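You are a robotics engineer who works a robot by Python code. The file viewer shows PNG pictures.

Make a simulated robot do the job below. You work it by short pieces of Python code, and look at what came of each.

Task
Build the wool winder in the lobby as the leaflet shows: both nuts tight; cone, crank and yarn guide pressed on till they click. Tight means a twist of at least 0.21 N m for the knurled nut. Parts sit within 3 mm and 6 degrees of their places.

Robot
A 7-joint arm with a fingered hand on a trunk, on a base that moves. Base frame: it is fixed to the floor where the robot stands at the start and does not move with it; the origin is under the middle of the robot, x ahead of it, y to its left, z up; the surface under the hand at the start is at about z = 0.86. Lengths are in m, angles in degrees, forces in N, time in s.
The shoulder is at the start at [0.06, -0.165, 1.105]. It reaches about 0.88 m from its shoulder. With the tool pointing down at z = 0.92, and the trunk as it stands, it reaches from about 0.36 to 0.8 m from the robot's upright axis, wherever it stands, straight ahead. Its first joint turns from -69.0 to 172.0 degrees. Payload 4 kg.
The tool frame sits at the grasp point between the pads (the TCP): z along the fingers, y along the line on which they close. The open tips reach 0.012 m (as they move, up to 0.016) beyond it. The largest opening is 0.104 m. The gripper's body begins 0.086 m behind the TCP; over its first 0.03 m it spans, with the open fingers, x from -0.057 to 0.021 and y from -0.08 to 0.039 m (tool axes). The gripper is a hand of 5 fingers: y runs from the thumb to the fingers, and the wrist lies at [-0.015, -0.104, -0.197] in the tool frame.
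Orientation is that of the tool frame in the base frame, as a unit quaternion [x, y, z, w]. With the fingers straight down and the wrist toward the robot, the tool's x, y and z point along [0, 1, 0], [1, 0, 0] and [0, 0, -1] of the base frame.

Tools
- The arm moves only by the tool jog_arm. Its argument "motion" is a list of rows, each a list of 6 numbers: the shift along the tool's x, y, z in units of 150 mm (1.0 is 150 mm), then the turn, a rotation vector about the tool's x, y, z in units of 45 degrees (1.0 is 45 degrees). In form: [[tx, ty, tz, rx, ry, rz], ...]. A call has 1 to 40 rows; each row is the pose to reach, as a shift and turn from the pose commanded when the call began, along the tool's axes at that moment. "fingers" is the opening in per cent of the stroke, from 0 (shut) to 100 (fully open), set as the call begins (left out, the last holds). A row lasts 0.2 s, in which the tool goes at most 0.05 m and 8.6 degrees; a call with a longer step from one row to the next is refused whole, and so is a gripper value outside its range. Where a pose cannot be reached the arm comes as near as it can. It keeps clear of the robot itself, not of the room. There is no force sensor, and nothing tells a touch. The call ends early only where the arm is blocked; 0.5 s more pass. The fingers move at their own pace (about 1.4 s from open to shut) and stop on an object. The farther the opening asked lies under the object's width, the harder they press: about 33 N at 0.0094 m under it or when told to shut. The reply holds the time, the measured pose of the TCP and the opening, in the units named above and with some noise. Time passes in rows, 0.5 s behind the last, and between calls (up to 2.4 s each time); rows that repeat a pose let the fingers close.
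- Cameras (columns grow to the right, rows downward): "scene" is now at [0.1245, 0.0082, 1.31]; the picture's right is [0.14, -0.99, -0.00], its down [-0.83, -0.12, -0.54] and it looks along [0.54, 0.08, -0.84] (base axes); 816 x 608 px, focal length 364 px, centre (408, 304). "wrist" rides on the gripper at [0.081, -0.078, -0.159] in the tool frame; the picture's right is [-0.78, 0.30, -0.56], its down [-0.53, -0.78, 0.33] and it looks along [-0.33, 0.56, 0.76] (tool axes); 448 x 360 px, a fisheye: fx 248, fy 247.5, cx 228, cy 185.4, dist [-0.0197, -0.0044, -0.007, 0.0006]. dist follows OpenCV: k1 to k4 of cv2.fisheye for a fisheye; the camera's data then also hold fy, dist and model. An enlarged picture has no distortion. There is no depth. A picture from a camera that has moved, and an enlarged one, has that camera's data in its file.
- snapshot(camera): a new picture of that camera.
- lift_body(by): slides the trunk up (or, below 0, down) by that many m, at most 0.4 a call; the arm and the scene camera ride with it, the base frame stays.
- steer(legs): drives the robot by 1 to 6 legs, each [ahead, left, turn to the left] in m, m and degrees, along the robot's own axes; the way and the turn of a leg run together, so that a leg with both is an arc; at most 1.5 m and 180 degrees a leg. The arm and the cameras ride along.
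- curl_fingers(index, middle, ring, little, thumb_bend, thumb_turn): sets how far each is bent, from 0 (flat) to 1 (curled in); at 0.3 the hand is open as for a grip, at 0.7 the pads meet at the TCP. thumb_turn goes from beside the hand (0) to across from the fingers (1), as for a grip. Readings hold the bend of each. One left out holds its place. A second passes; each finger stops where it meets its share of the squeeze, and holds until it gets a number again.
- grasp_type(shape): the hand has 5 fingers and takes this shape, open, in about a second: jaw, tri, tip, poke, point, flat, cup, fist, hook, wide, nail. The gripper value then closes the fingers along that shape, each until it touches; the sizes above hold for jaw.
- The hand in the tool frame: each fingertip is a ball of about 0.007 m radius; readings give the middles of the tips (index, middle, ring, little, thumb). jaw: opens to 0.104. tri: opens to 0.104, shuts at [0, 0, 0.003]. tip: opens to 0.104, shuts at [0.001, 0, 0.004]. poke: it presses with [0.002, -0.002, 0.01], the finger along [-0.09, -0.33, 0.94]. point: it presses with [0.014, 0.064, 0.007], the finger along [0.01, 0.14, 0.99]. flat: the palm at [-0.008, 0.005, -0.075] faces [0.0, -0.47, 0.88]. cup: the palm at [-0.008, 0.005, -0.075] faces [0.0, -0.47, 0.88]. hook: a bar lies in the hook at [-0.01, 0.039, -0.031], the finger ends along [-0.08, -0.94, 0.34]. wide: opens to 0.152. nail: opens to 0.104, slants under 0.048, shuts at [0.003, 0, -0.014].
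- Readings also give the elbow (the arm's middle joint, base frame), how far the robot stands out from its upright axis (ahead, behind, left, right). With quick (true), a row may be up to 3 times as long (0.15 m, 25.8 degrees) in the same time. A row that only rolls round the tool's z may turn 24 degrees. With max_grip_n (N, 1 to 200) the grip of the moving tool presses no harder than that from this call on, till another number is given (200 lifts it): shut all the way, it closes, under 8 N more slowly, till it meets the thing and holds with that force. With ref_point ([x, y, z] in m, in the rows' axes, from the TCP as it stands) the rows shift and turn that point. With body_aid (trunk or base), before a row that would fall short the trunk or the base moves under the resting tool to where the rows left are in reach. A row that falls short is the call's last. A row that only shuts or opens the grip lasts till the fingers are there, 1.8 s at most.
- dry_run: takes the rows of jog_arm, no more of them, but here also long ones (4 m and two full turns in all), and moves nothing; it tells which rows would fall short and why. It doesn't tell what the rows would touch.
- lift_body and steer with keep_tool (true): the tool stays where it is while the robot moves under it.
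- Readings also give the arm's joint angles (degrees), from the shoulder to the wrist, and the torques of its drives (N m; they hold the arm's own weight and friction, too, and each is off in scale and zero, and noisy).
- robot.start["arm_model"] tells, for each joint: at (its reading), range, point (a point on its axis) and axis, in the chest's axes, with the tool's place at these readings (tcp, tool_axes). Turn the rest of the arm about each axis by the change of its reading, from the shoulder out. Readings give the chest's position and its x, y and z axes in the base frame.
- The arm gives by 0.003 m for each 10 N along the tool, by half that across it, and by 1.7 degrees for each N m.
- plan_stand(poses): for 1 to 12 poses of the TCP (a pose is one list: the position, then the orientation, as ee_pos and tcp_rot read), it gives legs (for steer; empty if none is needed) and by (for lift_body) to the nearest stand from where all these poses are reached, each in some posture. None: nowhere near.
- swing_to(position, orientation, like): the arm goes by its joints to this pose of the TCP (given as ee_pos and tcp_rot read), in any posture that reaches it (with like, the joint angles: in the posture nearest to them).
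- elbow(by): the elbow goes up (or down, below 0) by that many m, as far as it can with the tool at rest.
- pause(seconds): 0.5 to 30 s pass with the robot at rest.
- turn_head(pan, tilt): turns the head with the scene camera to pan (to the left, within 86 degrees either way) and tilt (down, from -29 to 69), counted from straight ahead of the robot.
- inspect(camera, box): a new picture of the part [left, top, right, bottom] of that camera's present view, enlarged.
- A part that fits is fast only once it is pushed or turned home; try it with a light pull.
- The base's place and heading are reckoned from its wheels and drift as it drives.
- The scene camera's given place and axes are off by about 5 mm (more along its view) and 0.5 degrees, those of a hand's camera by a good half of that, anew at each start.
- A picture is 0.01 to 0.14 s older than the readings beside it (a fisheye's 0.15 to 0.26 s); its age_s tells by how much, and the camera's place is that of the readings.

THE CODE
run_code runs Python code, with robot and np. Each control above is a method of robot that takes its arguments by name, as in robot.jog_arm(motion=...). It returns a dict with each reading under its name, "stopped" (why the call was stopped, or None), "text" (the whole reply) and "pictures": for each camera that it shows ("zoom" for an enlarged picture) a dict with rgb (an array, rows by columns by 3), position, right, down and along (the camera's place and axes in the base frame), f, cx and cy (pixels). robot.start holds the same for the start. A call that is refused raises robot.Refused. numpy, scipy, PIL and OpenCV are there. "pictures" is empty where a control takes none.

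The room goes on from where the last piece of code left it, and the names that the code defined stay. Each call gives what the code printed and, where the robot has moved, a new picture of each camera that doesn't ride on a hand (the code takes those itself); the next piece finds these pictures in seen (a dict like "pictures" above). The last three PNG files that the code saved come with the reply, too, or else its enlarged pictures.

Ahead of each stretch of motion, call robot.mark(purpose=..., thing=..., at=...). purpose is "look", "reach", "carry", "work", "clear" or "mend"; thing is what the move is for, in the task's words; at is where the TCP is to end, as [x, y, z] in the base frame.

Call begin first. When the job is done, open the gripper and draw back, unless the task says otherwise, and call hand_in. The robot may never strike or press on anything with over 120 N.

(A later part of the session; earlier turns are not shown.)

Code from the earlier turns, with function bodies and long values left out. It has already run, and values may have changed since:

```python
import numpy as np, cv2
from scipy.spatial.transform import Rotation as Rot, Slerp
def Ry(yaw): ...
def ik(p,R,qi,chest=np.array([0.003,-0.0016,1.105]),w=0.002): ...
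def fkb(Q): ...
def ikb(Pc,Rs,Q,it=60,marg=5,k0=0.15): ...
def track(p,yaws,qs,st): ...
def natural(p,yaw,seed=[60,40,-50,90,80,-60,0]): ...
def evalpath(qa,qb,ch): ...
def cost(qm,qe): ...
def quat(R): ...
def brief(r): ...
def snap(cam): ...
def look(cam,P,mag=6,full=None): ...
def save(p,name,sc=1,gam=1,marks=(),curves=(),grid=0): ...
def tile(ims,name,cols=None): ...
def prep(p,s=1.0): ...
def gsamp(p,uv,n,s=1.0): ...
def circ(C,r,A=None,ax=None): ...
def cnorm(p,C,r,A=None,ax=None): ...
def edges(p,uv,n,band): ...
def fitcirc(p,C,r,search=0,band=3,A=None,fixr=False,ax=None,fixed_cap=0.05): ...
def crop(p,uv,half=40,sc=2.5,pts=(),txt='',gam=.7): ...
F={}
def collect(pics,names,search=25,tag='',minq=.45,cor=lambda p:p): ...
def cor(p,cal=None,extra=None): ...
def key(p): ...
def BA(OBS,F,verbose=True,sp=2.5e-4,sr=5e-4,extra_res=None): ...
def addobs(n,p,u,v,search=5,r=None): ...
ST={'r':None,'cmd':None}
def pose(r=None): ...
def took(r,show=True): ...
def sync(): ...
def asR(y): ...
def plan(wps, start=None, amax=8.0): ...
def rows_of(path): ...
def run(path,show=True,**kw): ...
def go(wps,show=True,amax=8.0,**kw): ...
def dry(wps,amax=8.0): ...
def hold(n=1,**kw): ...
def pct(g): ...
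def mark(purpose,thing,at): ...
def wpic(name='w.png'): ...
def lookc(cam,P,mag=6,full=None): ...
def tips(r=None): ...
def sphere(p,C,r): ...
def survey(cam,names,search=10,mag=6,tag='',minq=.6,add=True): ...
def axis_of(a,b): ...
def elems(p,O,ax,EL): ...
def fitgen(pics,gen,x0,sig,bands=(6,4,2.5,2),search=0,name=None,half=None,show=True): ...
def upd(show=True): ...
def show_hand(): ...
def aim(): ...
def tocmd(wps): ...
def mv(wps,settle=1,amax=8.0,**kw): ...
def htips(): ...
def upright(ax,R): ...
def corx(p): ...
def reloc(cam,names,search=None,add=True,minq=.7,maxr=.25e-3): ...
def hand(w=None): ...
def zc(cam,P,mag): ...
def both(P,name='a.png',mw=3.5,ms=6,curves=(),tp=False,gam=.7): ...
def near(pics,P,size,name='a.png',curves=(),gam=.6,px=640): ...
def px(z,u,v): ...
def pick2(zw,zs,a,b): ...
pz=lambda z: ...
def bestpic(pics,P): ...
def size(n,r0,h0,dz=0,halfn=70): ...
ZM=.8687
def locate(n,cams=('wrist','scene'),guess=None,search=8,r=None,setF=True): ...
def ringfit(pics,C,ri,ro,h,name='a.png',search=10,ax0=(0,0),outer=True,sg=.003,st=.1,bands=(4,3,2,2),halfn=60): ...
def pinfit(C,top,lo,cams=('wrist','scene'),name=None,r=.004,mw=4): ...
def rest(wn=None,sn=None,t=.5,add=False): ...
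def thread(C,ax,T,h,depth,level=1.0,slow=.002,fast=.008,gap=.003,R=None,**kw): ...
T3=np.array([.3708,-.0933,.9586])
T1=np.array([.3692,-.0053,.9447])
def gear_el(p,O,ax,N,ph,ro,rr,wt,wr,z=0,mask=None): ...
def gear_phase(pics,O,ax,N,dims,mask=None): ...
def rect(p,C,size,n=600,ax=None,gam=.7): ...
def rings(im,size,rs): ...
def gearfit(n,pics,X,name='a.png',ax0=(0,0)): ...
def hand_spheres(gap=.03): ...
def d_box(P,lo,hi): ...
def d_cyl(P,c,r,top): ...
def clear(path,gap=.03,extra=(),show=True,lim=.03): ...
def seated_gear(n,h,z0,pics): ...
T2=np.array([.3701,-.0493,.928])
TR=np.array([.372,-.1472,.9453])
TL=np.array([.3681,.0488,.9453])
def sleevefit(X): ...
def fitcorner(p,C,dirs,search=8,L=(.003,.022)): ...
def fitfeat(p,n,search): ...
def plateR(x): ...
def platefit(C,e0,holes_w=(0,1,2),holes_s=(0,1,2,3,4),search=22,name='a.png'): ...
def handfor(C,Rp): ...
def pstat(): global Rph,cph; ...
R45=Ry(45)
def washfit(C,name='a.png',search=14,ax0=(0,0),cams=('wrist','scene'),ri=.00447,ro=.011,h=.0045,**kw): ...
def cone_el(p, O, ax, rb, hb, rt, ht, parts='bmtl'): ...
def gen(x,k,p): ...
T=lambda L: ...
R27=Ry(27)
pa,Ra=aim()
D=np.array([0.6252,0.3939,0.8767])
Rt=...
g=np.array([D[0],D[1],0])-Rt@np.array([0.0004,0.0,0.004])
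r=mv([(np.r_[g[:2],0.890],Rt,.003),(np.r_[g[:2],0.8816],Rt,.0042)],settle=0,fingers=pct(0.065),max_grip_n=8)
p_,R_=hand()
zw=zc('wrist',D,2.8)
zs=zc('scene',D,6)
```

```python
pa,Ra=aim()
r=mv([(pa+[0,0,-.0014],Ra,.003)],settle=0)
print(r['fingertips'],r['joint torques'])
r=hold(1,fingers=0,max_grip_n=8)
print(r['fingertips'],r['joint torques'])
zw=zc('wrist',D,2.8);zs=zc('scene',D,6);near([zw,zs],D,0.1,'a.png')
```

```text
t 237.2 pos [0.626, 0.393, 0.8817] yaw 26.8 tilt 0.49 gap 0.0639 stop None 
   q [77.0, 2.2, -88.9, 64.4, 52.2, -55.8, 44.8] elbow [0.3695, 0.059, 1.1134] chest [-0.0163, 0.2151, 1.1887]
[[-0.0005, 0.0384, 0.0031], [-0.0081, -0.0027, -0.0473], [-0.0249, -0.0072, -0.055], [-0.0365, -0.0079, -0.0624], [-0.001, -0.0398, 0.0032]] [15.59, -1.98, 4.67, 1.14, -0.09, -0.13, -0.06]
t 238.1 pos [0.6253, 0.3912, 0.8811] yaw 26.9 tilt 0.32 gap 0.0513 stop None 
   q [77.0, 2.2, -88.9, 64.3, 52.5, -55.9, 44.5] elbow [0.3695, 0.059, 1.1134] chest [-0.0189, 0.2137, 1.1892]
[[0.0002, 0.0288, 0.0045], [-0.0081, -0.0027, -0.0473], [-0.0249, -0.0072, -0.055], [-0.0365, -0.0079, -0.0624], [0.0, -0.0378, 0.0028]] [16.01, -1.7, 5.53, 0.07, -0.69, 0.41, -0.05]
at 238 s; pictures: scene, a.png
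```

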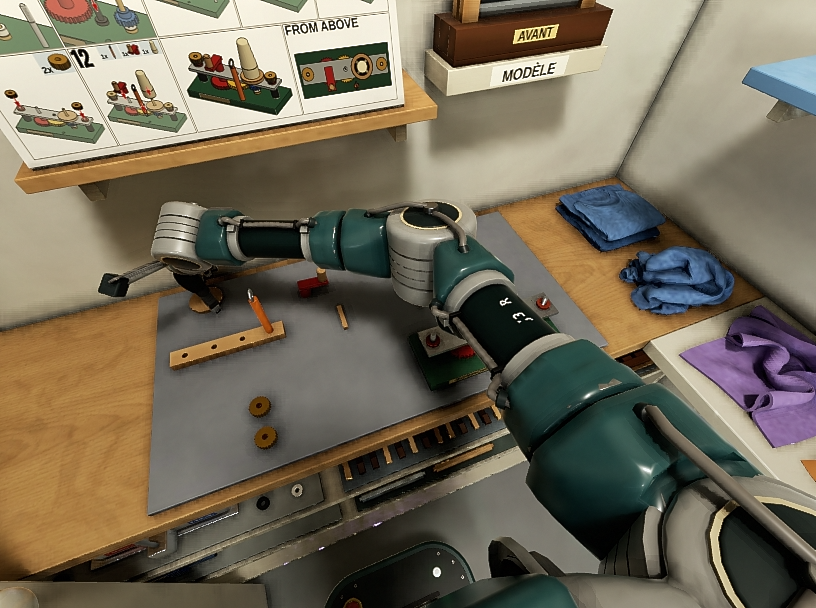

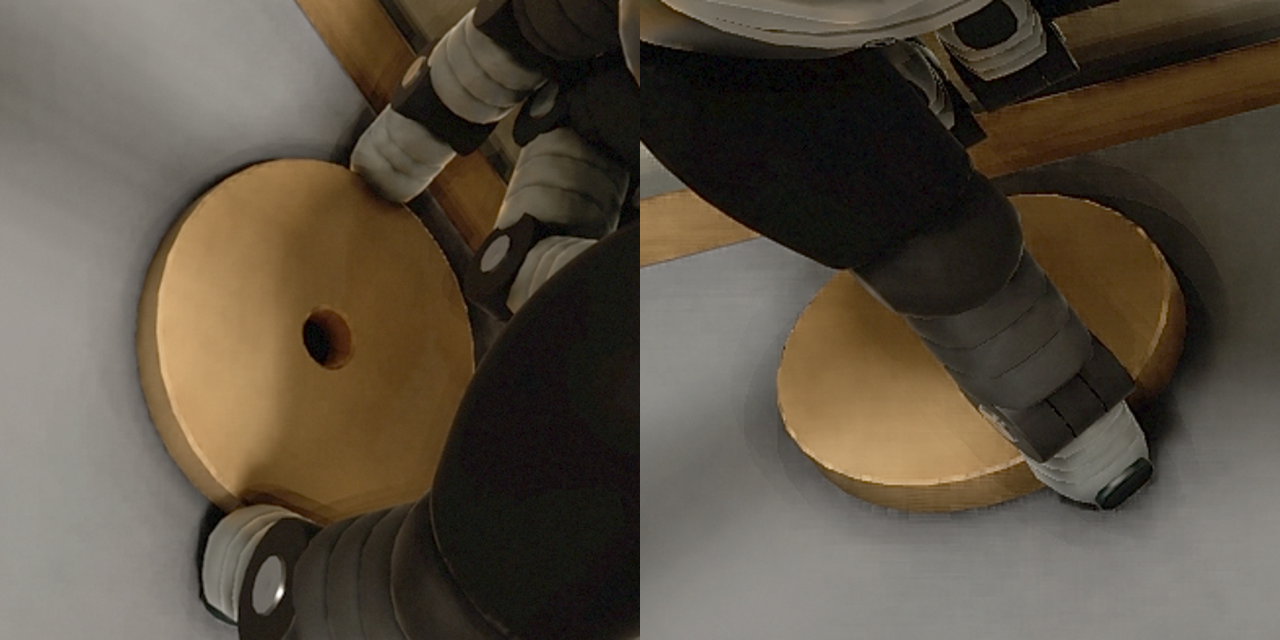

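```python
pa,Ra=aim()
mark('carry','wooden disc',[T3[0],T3[1],0.94])
r=mv([(pa+[0,0,.006],Ra,.004),(pa+[-.006,0,.022],Ra,.008)],settle=0)
print(r['fingertips'],r['joint torques'])
rest(wn=['rk']);p_,R_=hand();print(p_,aim()[0],ST['r']['fingertips'])
def discfit(C,name='a.png',search=14,ax0=(0,0),mw=3.2):
    pics=[zc('wrist',C,mw),zc('scene',C,6)]
    xx=ringfit(pics,C,.00443,.02875,.0078,name=name,search=search,ax0=ax0,st=.2,bands=(6,4,3,2,2));ax=axis_of(xx[3],xx[4]);p_,R_=hand()
    print('C',xx[:3].round(4),'tilt',np.degrees(xx[3:5]).round(1),'in hand',(R_.T@(xx[:3]-p_)).round(4),(R_.T@ax).round(3));return xx[:3],ax
C,ax=discfit(p_+R_@[0.0005,-0.003,0.0048])
```

```text
t 239.4 pos [0.6202, 0.3931, 0.9004] yaw 26.8 tilt 0.65 gap 0.0479 stop None 
   q [78.4, 3.3, -87.9, 67.6, 52.4, -58.3, 45.8] elbow [0.372, 0.0505, 1.121] chest [-0.0174, 0.2152, 1.1874]
[[0.0013, 0.0269, 0.0036], [-0.0081, -0.0035, -0.0573], [-0.0242, -0.0075, -0.0642], [-0.036, -0.006, -0.0697], [-0.0004, -0.0363, 0.0031]] [18.75, -2.31, 7.1, 0.83, -0.56, 0.49, 0.01]
wrist reloc [-0.7 -0.5 -0.   0.3 -0.4  0.5] {'rk': 0.01}
scene reloc [ 0.   0.  -0.  -0.1  0.1  0.2] {'nut1': 0.05, 'nut2': 0.02, 'rk': 0.03}
[0.6206 0.3941 0.9024] [0.6193 0.3935 0.9022] [[0.0013, 0.0269, 0.0036], [-0.0084, -0.0025, -0.0591], [-0.025, -0.0037, -0.0658], [-0.0366, -0.0051, -0.0704], [-0.0004, -0.0363, 0.0031]]
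fit [ 0.614   0.3932  0.9011 -0.0129 -0.046 ] sd [0.11 0.05 0.13 4.33 6.36] q [np.float64(0.49), np.float64(0.4)]
C [0.614  0.3932 0.9011] tilt [-0.7 -2.6] in hand [ 0.0022 -0.0062  0.0011] [-0.04  -0.021 -0.999]
at 240 s; pictures: scene, a.png
```

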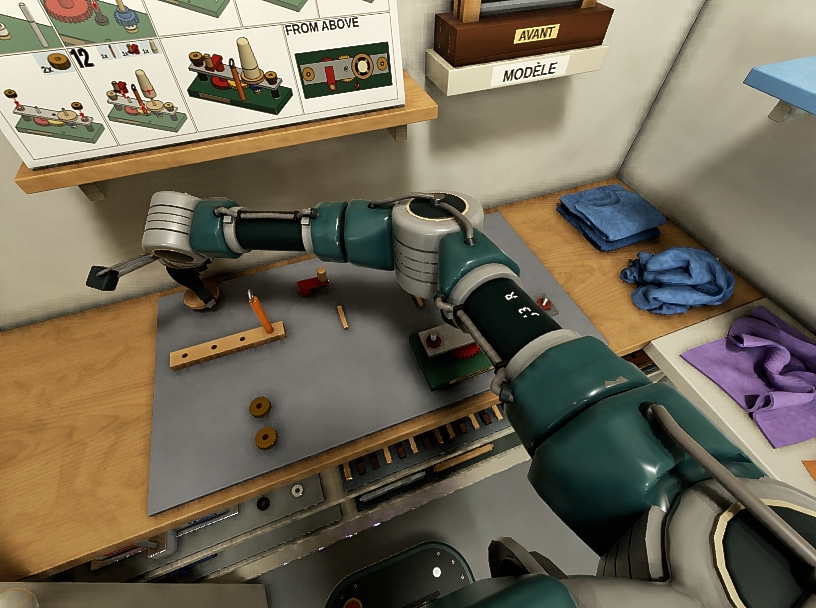

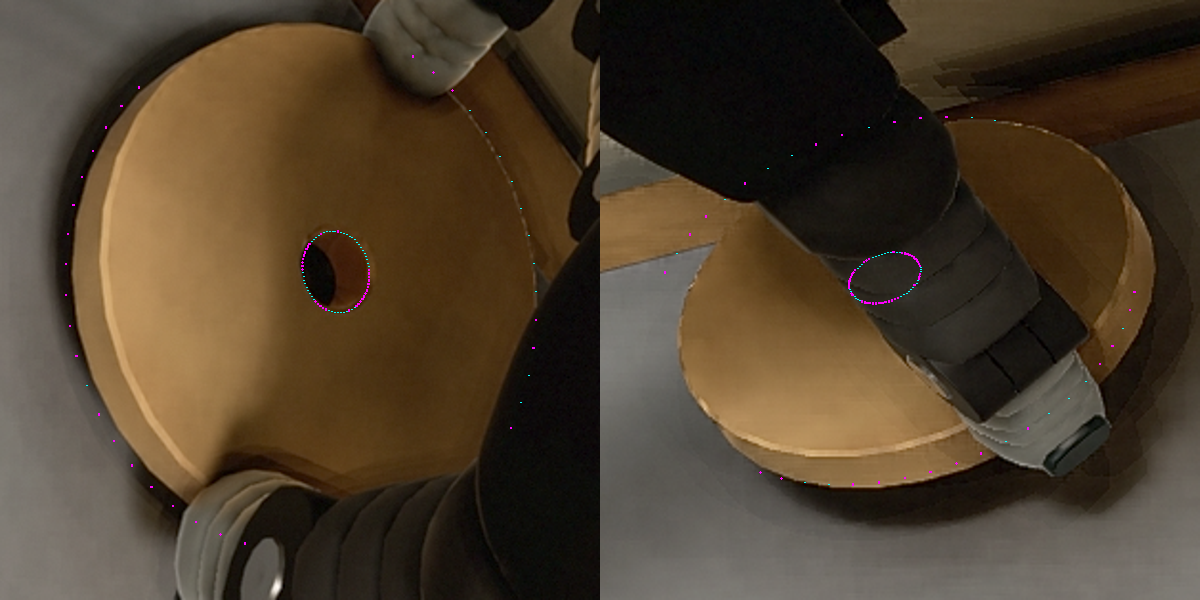

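```python
def discfit(C,name='a.png',search=14,ax0=(0,0),mw=3.2,hole=(True,True),bands=(8,6,4,3,2,2)):
    pics=[zc('wrist',C,mw),zc('scene',C,6)]
    def gen(x,k,p):
        EL=[('c',.0287,-.0075,0,80),('c',.0284,-.0003,180,75),('c',.0284,-.0003,0,100)]
        if hole[k]: EL.append(('c',.00443,0,0,180,1.2))
        return elems(p,x[:3],axis_of(x[3],x[4]),EL)
    xx,_=fitgen(pics,gen,[*C,*ax0],[.003]*3+[.2]*2,bands=bands,search=search,name=name);ax=axis_of(xx[3],xx[4]);p_,R_=hand()
    print('C',xx[:3].round(4),'tilt',np.degrees(xx[3:5]).round(1),'in hand',(R_.T@(xx[:3]-p_)).round(4),(R_.T@ax).round(3));return xx[:3],ax
C,ax=discfit(p_+R_@[0.0,-0.0045,0.009],hole=(True,False),search=20)
print(ST['r']['t'])
```

```text
fit [ 0.617   0.3924  0.8968 -0.0516  0.0074] sd [0.09 0.04 0.12 3.26 4.61] q [np.float64(0.53), np.float64(0.52)]
C [0.617  0.3924 0.8968] tilt [-3.   0.4] in hand [ 0.0002 -0.004   0.0055] [ 0.025 -0.031 -0.999]
239.9
at 240 s; pictures: a.png
```

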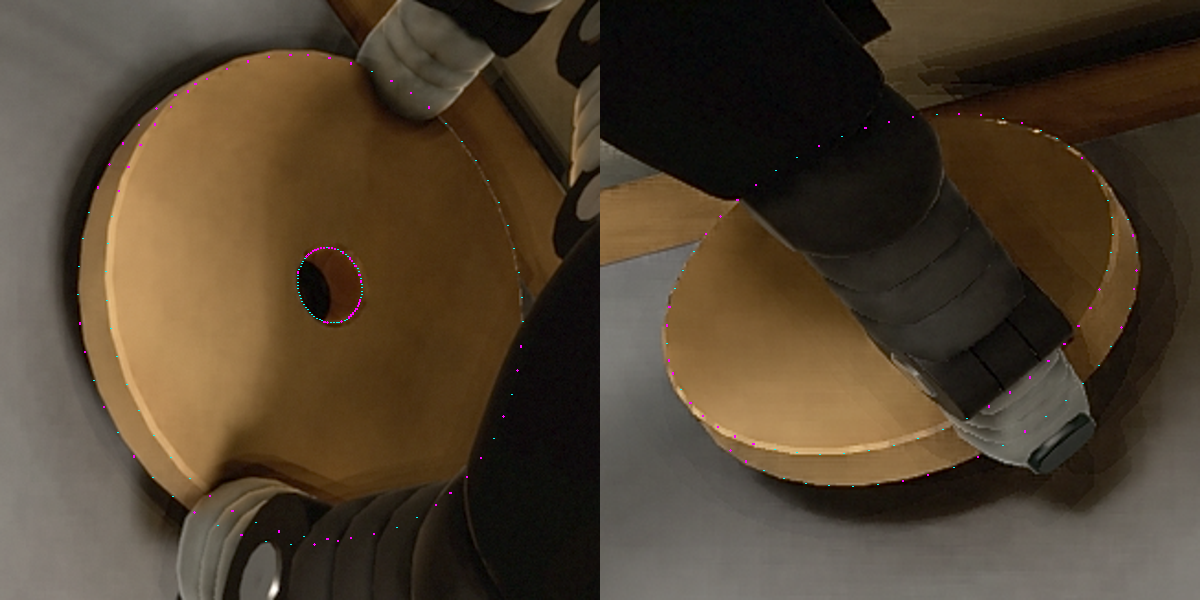

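```python
upd()
p_,R_=hand();ch=R_.T@(C-p_);pa,Ra=aim()
tg=T3+[0,0,.006+.008]-R45@ch
w=[(np.r_[.56,.405,0.92],27,.025,.025),(np.r_[.41,.385,0.985],27,.04,.08),(np.r_[tg[:2]+[0,.03],1.0],45,.04,.025),(tg,45,.014)]
clear(plan(w),0.055,extra=[(ch[0],ch[1],.0095,.006)]+[(ch[0]+.025*np.cos(a),ch[1]+.025*np.sin(a),.0095,.006) for a in np.arange(0,6.28,.78)],lim=.04)
mark('carry','wooden disc',tg)
r=mv(w,settle=0)
WN=['cFL','cFR','nut1','nut2','rk','hg'];SN=['cFL','cBL','cFR','hg','nut1','nut2','rk']
print(r['fingertips'])
rest();upd()
p_,R_=hand();C,ax=discfit(p_+R_@ch,search=20)
```

```text
hand [0.6206 0.3941 0.9024] yaw 26.81 down [0.7  0.02] off [0.5 0.5 0. ] [-0.32  0.1  -0.1 ]
clearance mm (row, sphere): {'shelf': (26, 0, 0), 'wall': (35, 0, 34), 'sL': (35, 14, 45), 'h1': (37, 15, 44), 'h2': (37, 20, 40), 'h3': (4, 20, 38), 'sR': (28, 20, 44), 'rack': (26, 1, 21)} of 21
t 245.1 pos [0.374, -0.0921, 0.9767] yaw 45.2 tilt 0.32 gap 0.0472 stop None 
   q [77.0, 98.3, -80.5, 122.5, 105.6, -52.0, -26.7] elbow [0.01, -0.2903, 1.1982] chest [-0.0199, 0.2121, 1.1871]
[[-0.0002, 0.0264, 0.0045], [-0.0084, -0.0025, -0.0591], [-0.025, -0.0037, -0.0658], [-0.0366, -0.0051, -0.0704], [-0.0004, -0.0363, 0.0031]]
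wrist reloc [ 2.   0.1  2.9  3.2 -2.6 -3. ] {'cFL': 1.25, 'cFR': 0.13, 'nut1': 0.07, 'nut2': 0.07, 'hg': 3.66}
scene reloc [-0.1  0.   0.  -0.   0.1 -0. ] {'cFL': 0.0, 'cBL': 0.03, 'cFR': 0.02, 'hg': 0.05, 'nut1': 0.03, 'nut2': 0.01, 'rk': 0.04}
hand [ 0.3783 -0.0917  0.9768] yaw 45.66 down [0.02 0.19] off [ 5.1 -0.6 -1.3] [-0.13  0.09  0.56]
fit [ 0.3745 -0.0945  0.9725 -0.0211 -0.013 ] sd [0.08 0.04 0.12 3.73 5.13] q [np.float64(0.68), np.float64(0.26)]
C [ 0.3745 -0.0945  0.9725] tilt [-1.2 -0.7] in hand [ 0.0007 -0.0047  0.0043] [ 0.008 -0.021 -1.   ]
at 246 s; pictures: scene, a.png
```

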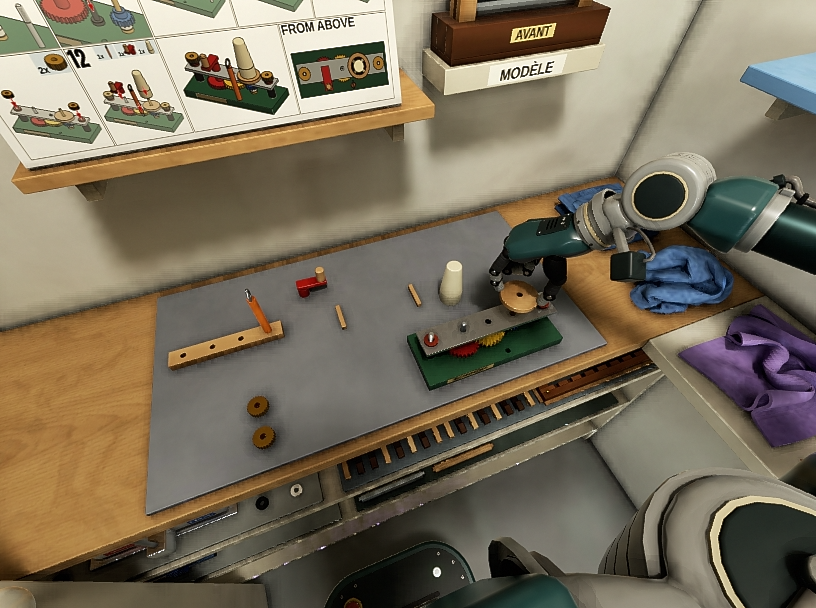

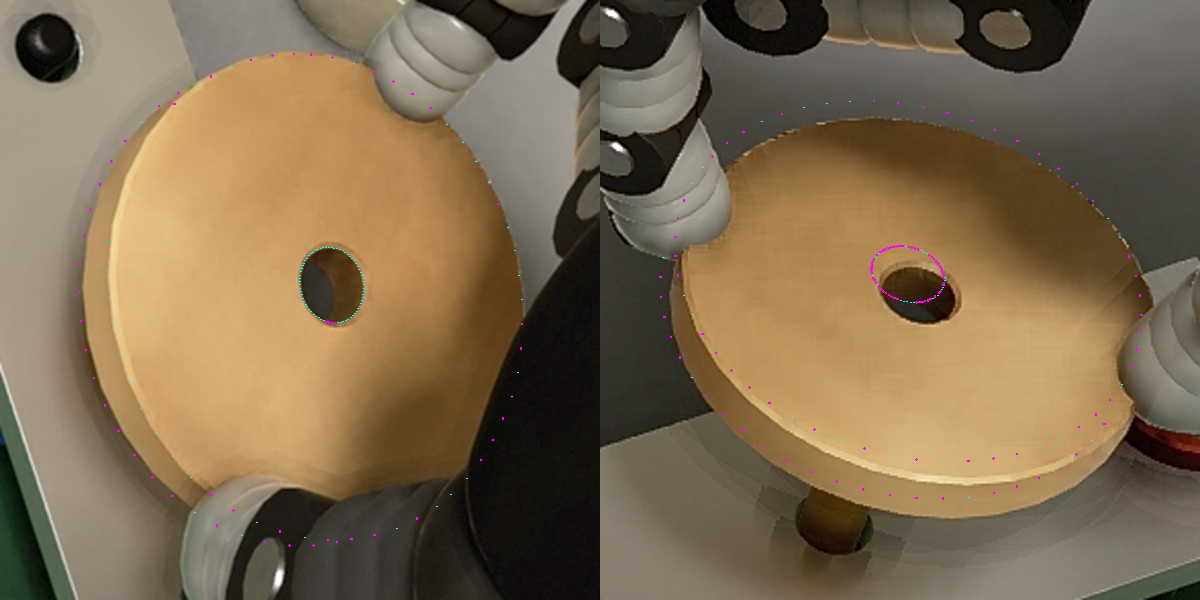

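```python
ims=reloc('wrist',['cFL','cFR','nut1','nut2','rk'],add=False);upd()
p_,R_=hand();C,ax=discfit(p_+R_@ch,search=20)
F['held']=[C,.00443];X,im2=locate('held',setF=False,search=6)
z=zc('wrist',T2+[0,0.02,-.01],2.2);save(z,'b.png',2,.7,curves=[circ(T,.003) for T in (TL,T1,T2,T3,TR)]+[circ(F['plK'][0],.00495),circ(F['hg'][0],.0042),circ(np.r_[T3[:2],.93],.004)])
tile(ims+im2,'c.png')
```

```text
wrist reloc [ 1.8 -1.   2.2  1.5 -1.2 -4.3] {'cFR': 0.03, 'nut1': 0.09, 'nut2': 0.08}
hand [ 0.3781 -0.0912  0.9776] yaw 45.64 down [0.07 0.05] off [ 4.9 -0.  -0.5] [-0.27  0.03  0.54]
fit [ 0.3752 -0.094   0.9721 -0.0348 -0.0299] sd [0.08 0.04 0.11 3.59 4.99] q [np.float64(0.68), np.float64(0.35)]
C [ 0.3752 -0.094   0.9721] tilt [-2.  -1.7] in hand [ 0.0001 -0.0041  0.0055] [ 0.004 -0.044 -0.999]
  held wrist [ 0.3752 -0.094   0.9721] r 4.47 q 0.93
  held scene [ 0.3715 -0.0943  0.9721] r 4.43 q 0.95
  held [ 0.3723 -0.0939  0.9737] [1.52 1.52]
at 246 s; pictures: a.png, b.png, c.png
```

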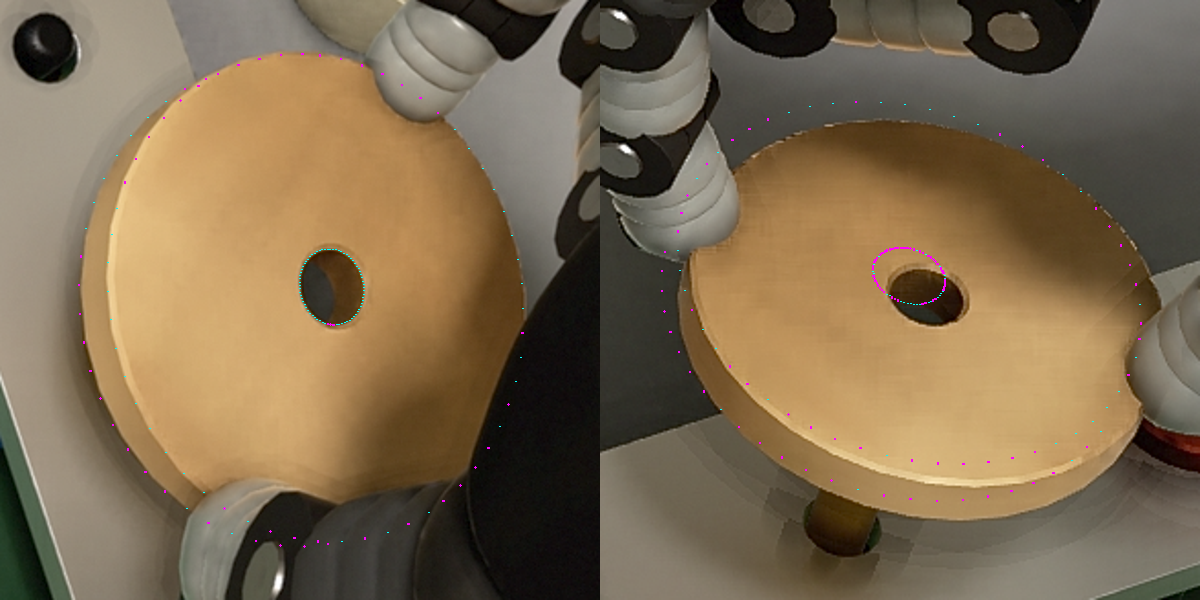

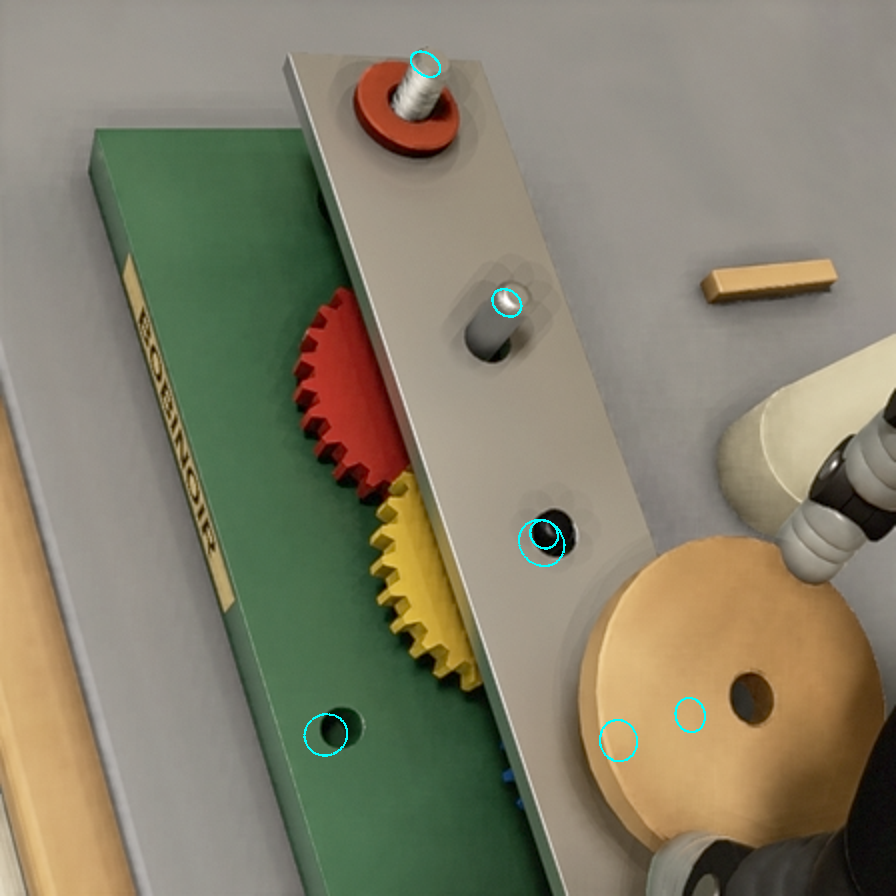

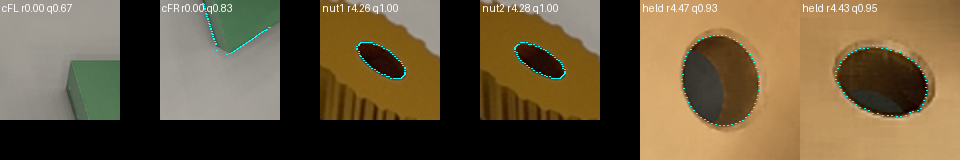

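```python
WN=['hg','nut1','nut2','plK','rk','sL']
ims=reloc('wrist',WN,add=False);ims=reloc('wrist',WN,add=False);upd()
p_,R_=hand();C,ax=discfit(p_+R_@ch,search=20)
F['held']=[C,.00443];X,im2=locate('held',setF=False,search=6)
tile(ims+im2,'c.png')
```

```text
wrist reloc [-1.1  0.7  0.3 -0.1  2.4  2.6] {'hg': 0.11, 'nut1': 0.17, 'nut2': 0.15, 'plK': 0.25, 'sL': 0.06}
wrist reloc [-1.1  0.7  0.3 -0.1  2.5  2.6] {'hg': 0.11, 'nut1': 0.17, 'nut2': 0.15, 'plK': 0.25, 'sL': 0.06}
hand [ 0.3747 -0.0925  0.9771] yaw 45.21 down [0.17 0.2 ] off [ 1.5 -1.4 -0.9] [-0.12 -0.07  0.11]
fit [ 0.3725 -0.0953  0.9706 -0.0458 -0.0158] sd [0.06 0.04 0.09 3.64 4.93] q [np.float64(0.68), np.float64(0.72)]
C [ 0.3725 -0.0953  0.9706] tilt [-2.6 -0.9] in hand [-0.0004 -0.0036  0.0066] [ 0.022 -0.039 -0.999]
  held wrist [ 0.3725 -0.0953  0.9706] r 4.51 q 0.98
  held scene [ 0.3724 -0.0953  0.9706] r 4.45 q 0.93
  held [ 0.3724 -0.0953  0.9705] [0.02 0.02]
at 246 s; pictures: a.png, c.png
```

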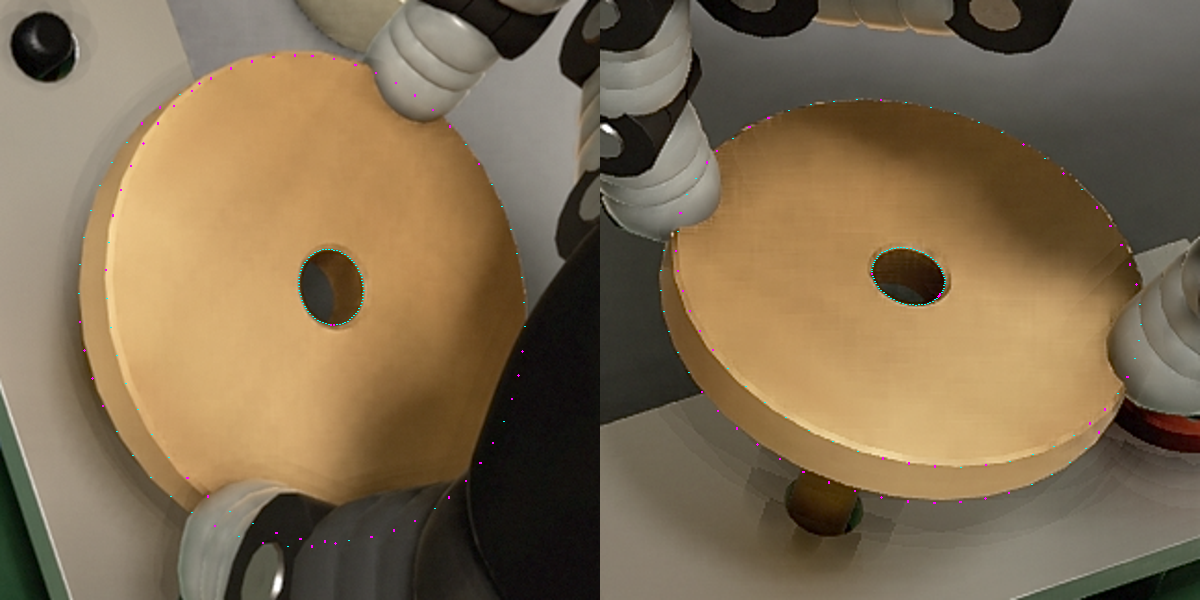

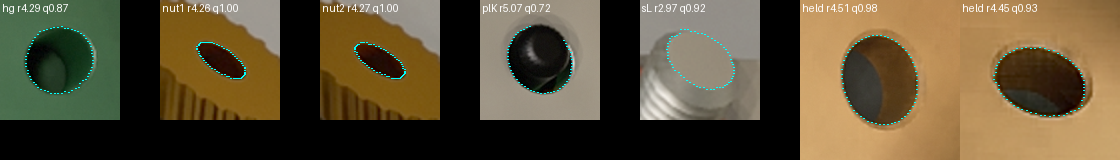

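```python
C=np.array([0.3724,-0.0953,0.9705])
mark('carry','wooden disc',[T3[0],T3[1],0.941])
ch=thread(C,ax,T3,.008,.0243,level=.8,fast=.007,gap=.002)
rest();p_,R_=hand();print(p_,aim()[0],ST['r']['fingertips'])
C2,ax2=discfit(p_+R_@ch,search=10,hole=(False,False))
```

```text
t 247.8 pos [0.3722, -0.0895, 0.9411] yaw 45.4 tilt 2.31 gap 0.0471 stop None 
   q [73.3, 96.4, -83.1, 121.8, 102.7, -48.6, -26.3] elbow [0.0232, -0.2892, 1.1919] chest [-0.0197, 0.2121, 1.1871]
wrist reloc [ 0.1  1.1 -0.2  1.1  0.   0.3] {'hg': 0.29, 'plK': 0.74, 'sL': 0.11}
scene reloc [-0.  -0.  -0.   0.1  0.1 -0. ] {'cFL': 0.01, 'cFR': 0.01, 'hg': 0.02, 'nut1': 0.03, 'nut2': 0.02, 'rk': 0.04}
[ 0.3721 -0.0895  0.9414] [ 0.3733 -0.0905  0.9408] [[-0.0002, 0.0264, 0.0045], [-0.0084, -0.0025, -0.0591], [-0.025, -0.0037, -0.0658], [-0.0366, -0.0051, -0.0704], [-0.0004, -0.0363, 0.0031]]
fit [ 0.3698 -0.0917  0.934  -0.0403  0.0081] sd [0.1  0.06 0.16 4.92 4.83] q [np.float64(0.5), np.float64(0.43)]
C [ 0.3698 -0.0917  0.934 ] tilt [-2.3  0.5] in hand [-0.0001 -0.0031  0.0074] [ 0.057 -0.048 -0.997]
at 248 s; pictures: scene, a.png
```

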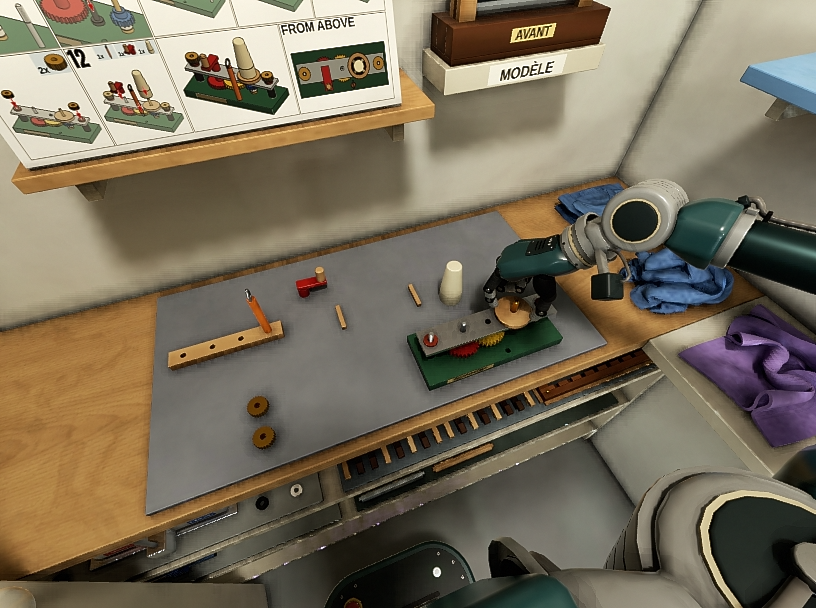

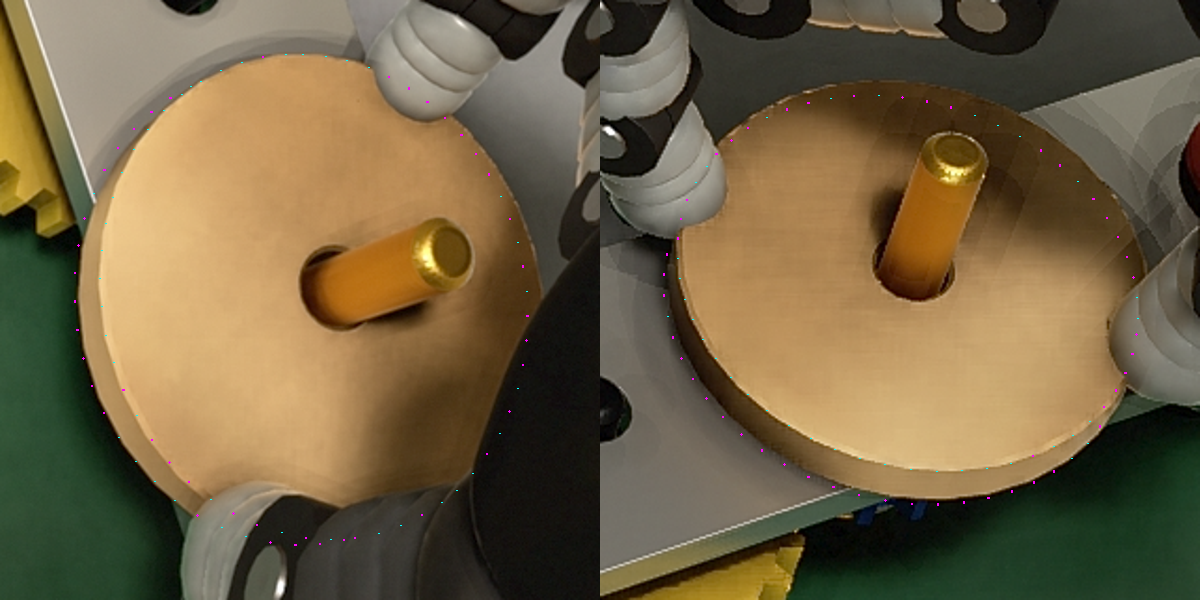

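```python
N1=np.array(F['nut1'][0]);N2=np.array(F['nut2'][0])
Pn=(N1+N2)/2-[0,0,.007]
zw=zc('wrist',Pn,6);zs=zc('scene',Pn,6);near([zw,zs],Pn,0.1,'a.png',curves=[circ(N1,.0155),circ(np.r_[N1[:2],ZM],.0155)])
for i in range(4):
    q=robot.snapshot(camera='wrist');print({k:q[k] for k in q if k in('t','joint torques','joint angles','ee_pos','finger_gap')}, list(q.keys()) if i==0 else '')
print(robot.start['arm_model'])
```

```text
{} ['stopped', 'text', 'taken', 'pictures']
{} 
{} 
{} 
{'at': [112.01, 19.97, -62.47, 103.59, -99.56, 114.53, -101.92], 'range': [[-66.0, 170.0], [-23.0, 147.0], [-147.0, 147.0], [2.0, 144.0], [-164.0, 164.0], [-115.0, 115.0], [-172.0, 172.0]], 'point': [[0.0572, -0.0934, 0.0002], [0.0572, -0.1634, 0.0003], [0.146, -0.1982, 0.0365], [0.3553, -0.2626, 0.1318], [0.3623, -0.1741, 0.1866], [0.3403, 0.0198, 0.2829], [0.3735, 0.0197, 0.2391]], 'axis': [[0.0, -1.0, 0.0015], [0.3772, -0.0014, -0.9261], [0.8705, -0.3409, 0.355], [-0.4806, -0.4334, 0.7624], [-0.1014, 0.891, 0.4425], [-0.7791, 0.2055, -0.5923], [0.605, -0.0016, -0.7963]], 'slides': [False, False, False, False, False, False, False], 'tcp': [0.4455, 0.0344, 0.086], 'tool_axes': [[0.0001, 1.0, -0.0019], [1.0, -0.0001, 0.0039], [0.0039, -0.0019, -1.0]]}
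at 248 s; pictures: a.png
```

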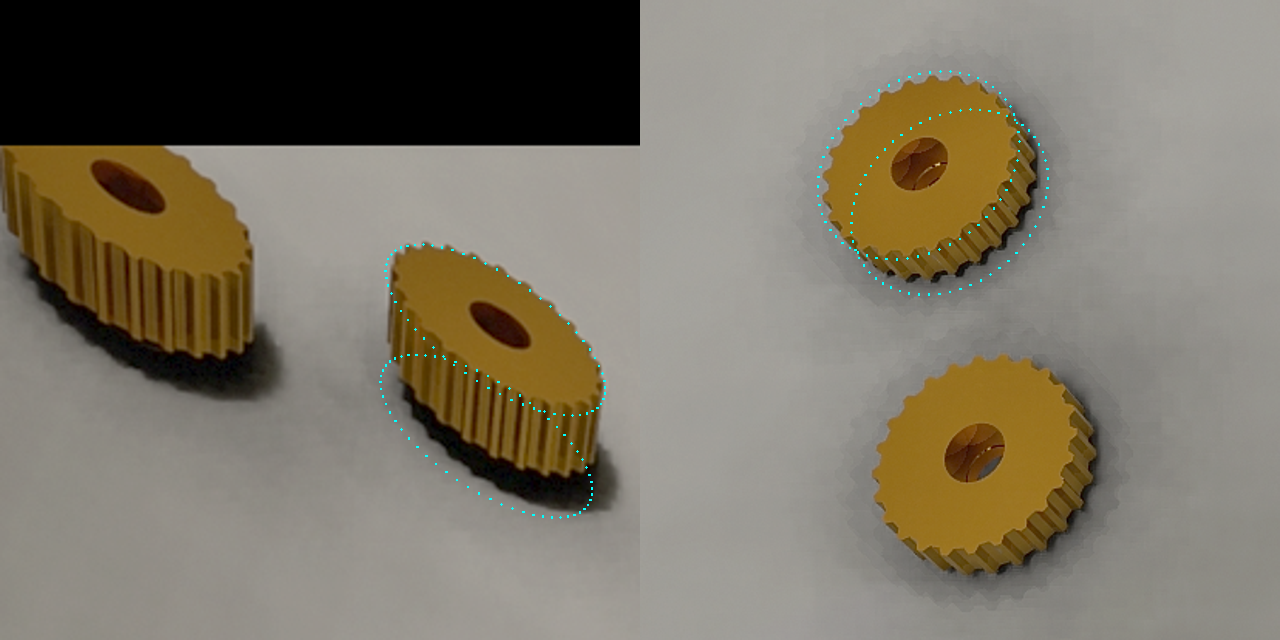

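```python
pa,Ra=aim()
GN=np.array([0,0.001,0]);R90=Ry(90)
g=np.array([N1[0],N1[1],0])-R90@GN
w=[(pa+[0,0,0.003],Ra,.003),(pa+[0,0,0.045],45,.021,.012),(np.r_[.37,0.03,0.995],60,.045,.03),(np.r_[g[:2]+[0,-.04],0.95],90,.045,.03),(np.r_[g[:2],0.912],90,.025)]
P=plan(w);clear(P,0.07,lim=.04)
q=robot.dry_run(motion=[[0,0,0,0,0,0]]);print(q.keys())
dry(tocmd(w))
for yw in (150,165,175,185,200):
    W=w+[(np.r_[TL[:2],0.99],(90+yw)/2,.05),(np.r_[TL[:2],0.96],yw,.05)]
    print(yw,end=': ')
    try: dry(tocmd(W),amax=20)
    except Exception as e: print(e)
```

```text
clearance mm (row, sphere): {'sL': (31, 6, 21), 'h1': (39, 5, 21), 'h2': (25, 0, 25), 'h3': (12, 0, 28), 'sR': (26, 0, 21)} of 14
dict_keys(['stopped', 'text', 'every row is in reach', 'fingertips at the last pose, as now bent (base frame)', 'pictures'])
every row is in reach
fingertips at the last pose, as now bent (base frame): [[0.374, 0.345, 0.909], [0.382, 0.316, 0.972], [0.399, 0.314, 0.979], [0.411, 0.313, 0.983], [0.374, 0.282, 0.91]]
150: every row is in reach
fingertips at the last pose, as now bent (base frame): [[0.343, 0.063, 0.957], [0.372, 0.055, 1.02], [0.383, 0.069, 1.027], [0.389, 0.078, 1.031], [0.398, 0.031, 0.957]]
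165: every row is in reach
fingertips at the last pose, as now bent (base frame): [[0.34, 0.056, 0.957], [0.371, 0.056, 1.02], [0.377, 0.072, 1.027], [0.381, 0.083, 1.031], [0.401, 0.04, 0.957]]
175: every row is in reach
fingertips at the last pose, as now bent (base frame): [[0.34, 0.051, 0.957], [0.369, 0.057, 1.02], [0.373, 0.073, 1.027], [0.375, 0.085, 1.031], [0.402, 0.046, 0.957]]
185: every row is in reach
fingertips at the last pose, as now bent (base frame): [[0.34, 0.047, 0.957], [0.368, 0.057, 1.02], [0.368, 0.074, 1.027], [0.368, 0.086, 1.031], [0.402, 0.052, 0.957]]
200: every row is in reach
fingertips at the last pose, as now bent (base frame): [[0.341, 0.04, 0.957], [0.366, 0.057, 1.02], [0.362, 0.074, 1.027], [0.359, 0.085, 1.031], [0.4, 0.061, 0.957]]
at 248 s; pictures: scene
```

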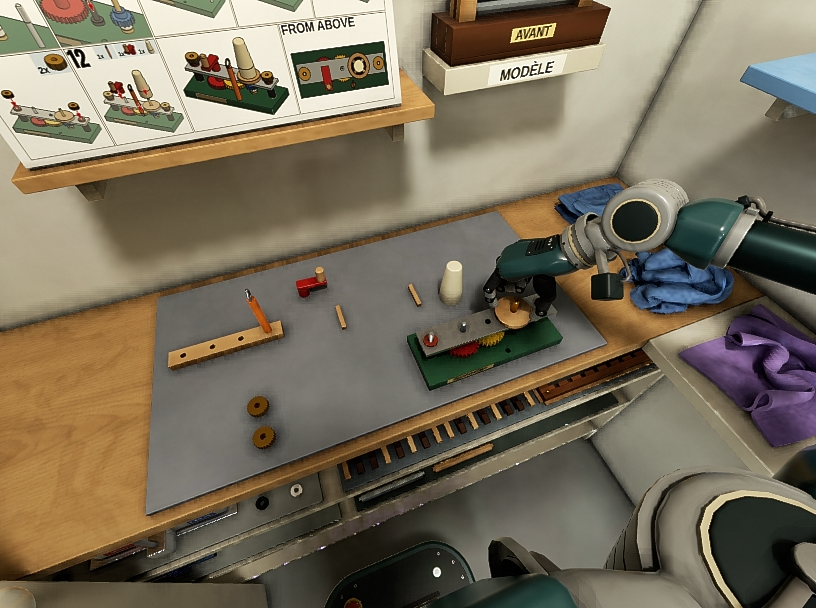

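```python
mark('clear','wooden disc',pa+[0,0,.045])
hold(1,fingers=pct(0.066),max_grip_n=12)
mark('reach','knurled nut',np.r_[g[:2],0.8838])
r=mv(w[1:],settle=0)
took(robot.grasp_type(shape='tri'),False);print(ST['r']['t'])
WN=['nut1','nut2','rk'];SN=['cFL','cBL','cFR','hg','nut2','rk']
rest(t=0);upd()
zw=snap('wrist');save(zw,'w.png',2,.6)
z=zc('scene',T3-[0,0,.025],5);save(z,'a.png',1.3,.7,curves=[circ(np.r_[T3[:2],.9322],.02875),circ(np.r_[TR[:2],.9288],.0105),circ(T3,.003)])
```

```text
t 249.8 pos [0.372, -0.0896, 0.9415] yaw 45.4 tilt 2.26 gap 0.0664 stop None 
   q [73.4, 96.5, -83.1, 121.8, 102.7, -48.6, -26.3] elbow [0.0232, -0.2892, 1.1919] chest [-0.0199, 0.2121, 1.1871]
t 253.5 pos [0.3738, 0.3174, 0.9137] yaw 89.5 tilt 0.36 gap 0.0664 stop None 
   q [78.0, 30.2, -90.4, 114.5, 81.9, -51.6, -6.4] elbow [0.3384, -0.1037, 1.1264] chest [-0.0176, 0.2141, 1.1865]
254.4
wrist reloc [ 0.1  0.7 -0.1 -0.4  0.  -0.7] {'nut1': 0.03, 'nut2': 0.03}
scene reloc [ 0.1 -0.   0.  -0.1  0.   0.1] {'cFL': 0.04, 'cFR': 0.01, 'hg': 0.04, 'nut2': 0.01}
hand [0.3731 0.3186 0.9134] yaw 89.62 down [-0.14  0.17] off [-0.8 -0.9  0.5] [ 0.05  0.08 -0.26]
at 263 s; pictures: scene, w.png, a.png
```

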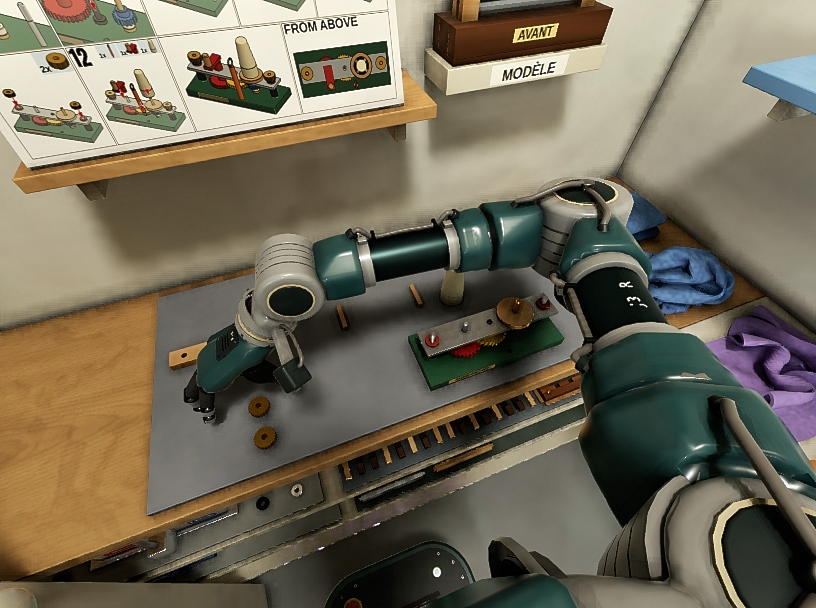

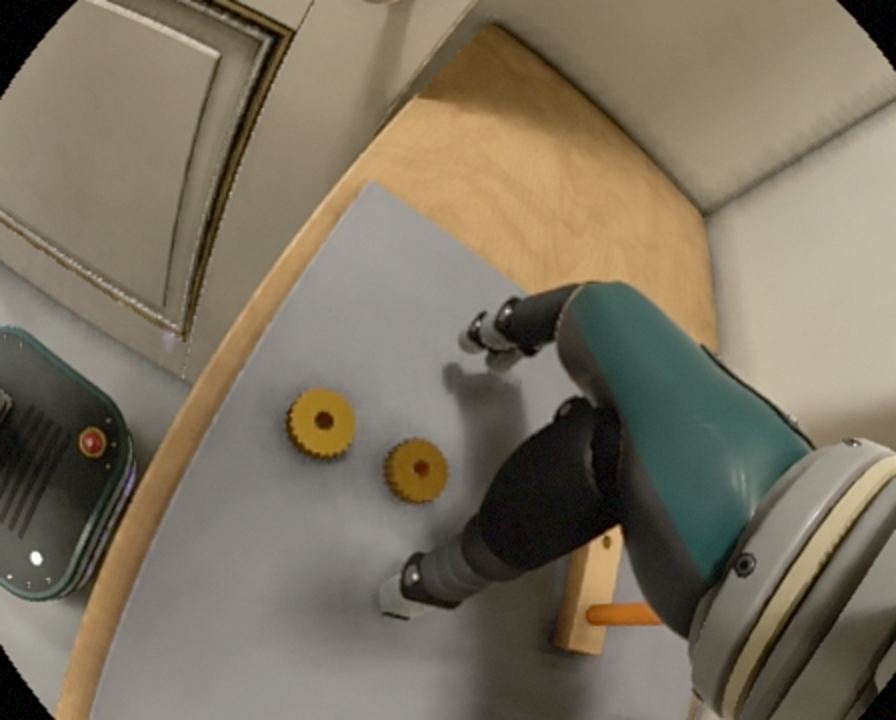

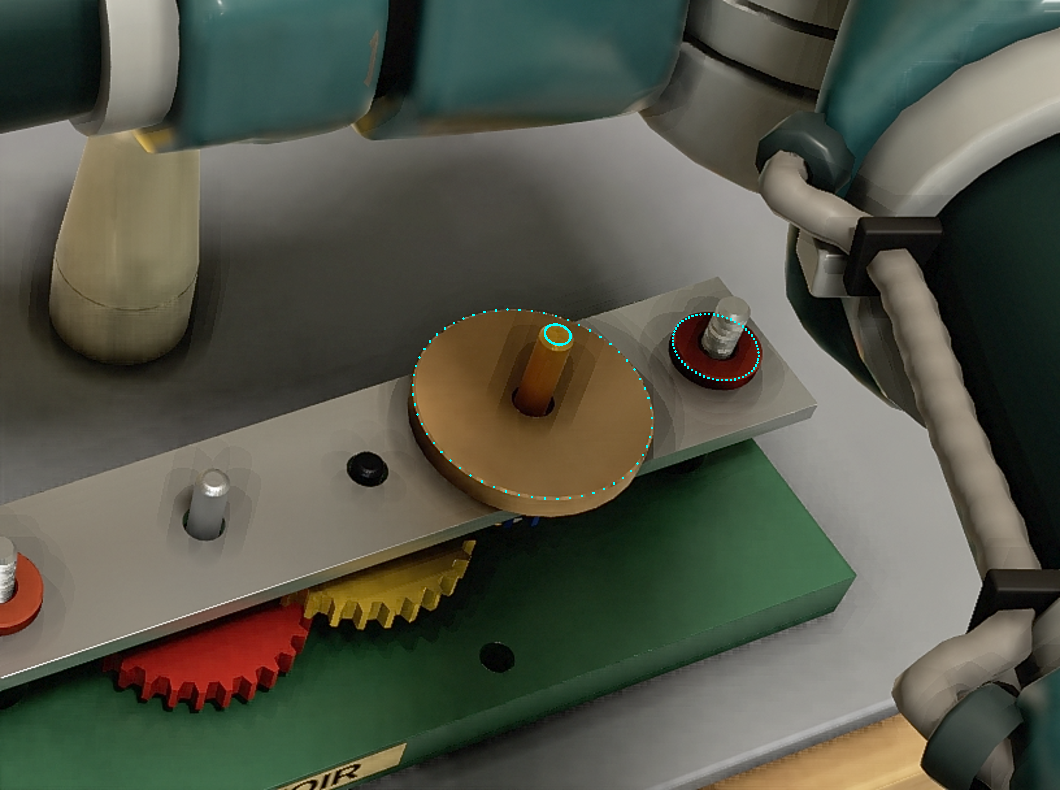

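```python
g=np.array([N1[0],N1[1],0])-R90@GN
mark('reach','knurled nut',np.r_[g[:2],0.8838])
r=mv([(np.r_[g[:2],0.894],90,.007),(np.r_[g[:2],0.8840],90,.005)],settle=0,fingers=pct(0.042))
print(r['fingertips'])
r=hold(1,fingers=0,max_grip_n=12)
print(r['fingertips'],r['joint torques'])
WN=['nut2','rk','cFL']
rest(wn=['nut2','rk'])
def nutfit(C,name='a.png',search=14,ax0=(0,0),cams=('wrist','scene'),mw=5,hole=True,sg=.002,st=.1):
    pics=[zc(c,C,mw if c=='wrist' else 6) for c in cams]
    def gen(x,k,p): return elems(p,x[:3],axis_of(x[3],x[4]),[('c',.00433,0,0,180,1.2)])
    xx,_=fitgen(pics,gen,[*C,*ax0],[sg]*3+[st]*2,bands=(5,4,3,2,2),search=search,name=name);ax=axis_of(xx[3],xx[4]);p_,R_=hand()
    print('C',xx[:3].round(4),'tilt',np.degrees(xx[3:5]).round(1),'in hand',(R_.T@(xx[:3]-p_)).round(4),(R_.T@ax).round(3));return xx[:3],ax
C,ax=nutfit(N1);print(ST['r']['fingertips'],hand()[0])
```

```text
t 265.2 pos [0.3757, 0.317, 0.8833] yaw 90.1 tilt 0.23 gap 0.043 stop None 
   q [75.0, 29.8, -92.1, 112.8, 79.0, -49.7, -8.3] elbow [0.3338, -0.101, 1.1106] chest [-0.0176, 0.2141, 1.1865]
[[0.0087, 0.0277, 0.0037], [-0.0096, 0.0294, 0.004], [-0.0247, -0.0072, -0.0553], [-0.0375, -0.0074, -0.0621], [-0.0003, -0.0287, 0.003]]
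t 266.9 pos [0.3758, 0.3169, 0.8833] yaw 90.1 tilt 0.23 gap 0.0212 stop None 
   q [75.0, 29.8, -92.1, 112.8, 79.0, -49.7, -8.3] elbow [0.3338, -0.101, 1.1106] chest [-0.0176, 0.2142, 1.1865]
[[0.0095, 0.0172, 0.0042], [-0.0094, 0.0159, 0.0037], [-0.0245, -0.0072, -0.0612], [-0.0367, -0.0069, -0.0674], [-0.0006, -0.0183, 0.0032]] [14.24, -0.65, 7.78, 1.76, -0.07, 0.66, 0.05]
wrist reloc [-0.7  0.3 -0.2 -0.2 -0.6 -0. ] {'nut2': 0.01}
scene reloc [ 0.   0.   0.1 -0.   0.   0. ] {'cFL': 0.04, 'cFR': 0.0, 'hg': 0.04, 'nut2': 0.03, 'rk': 0.02}
fit [ 0.3757  0.3189  0.884  -0.0126 -0.0024] sd [ 0.13  0.11  0.24 16.91 14.55] q [np.float64(0.75), np.float64(0.82)]
C [0.3757 0.3189 0.884 ] tilt [-0.7 -0.1] in hand [-0.0004  0.0004 -0.0008] [ 0.008 -0.002 -1.   ]
[[0.0095, 0.0172, 0.0042], [-0.0094, 0.0159, 0.0037], [-0.024, -0.0059, -0.0636], [-0.0356, -0.0066, -0.069], [-0.0006, -0.0183, 0.0032]] [0.3753 0.3184 0.8832]
at 267 s; pictures: scene, a.png
```

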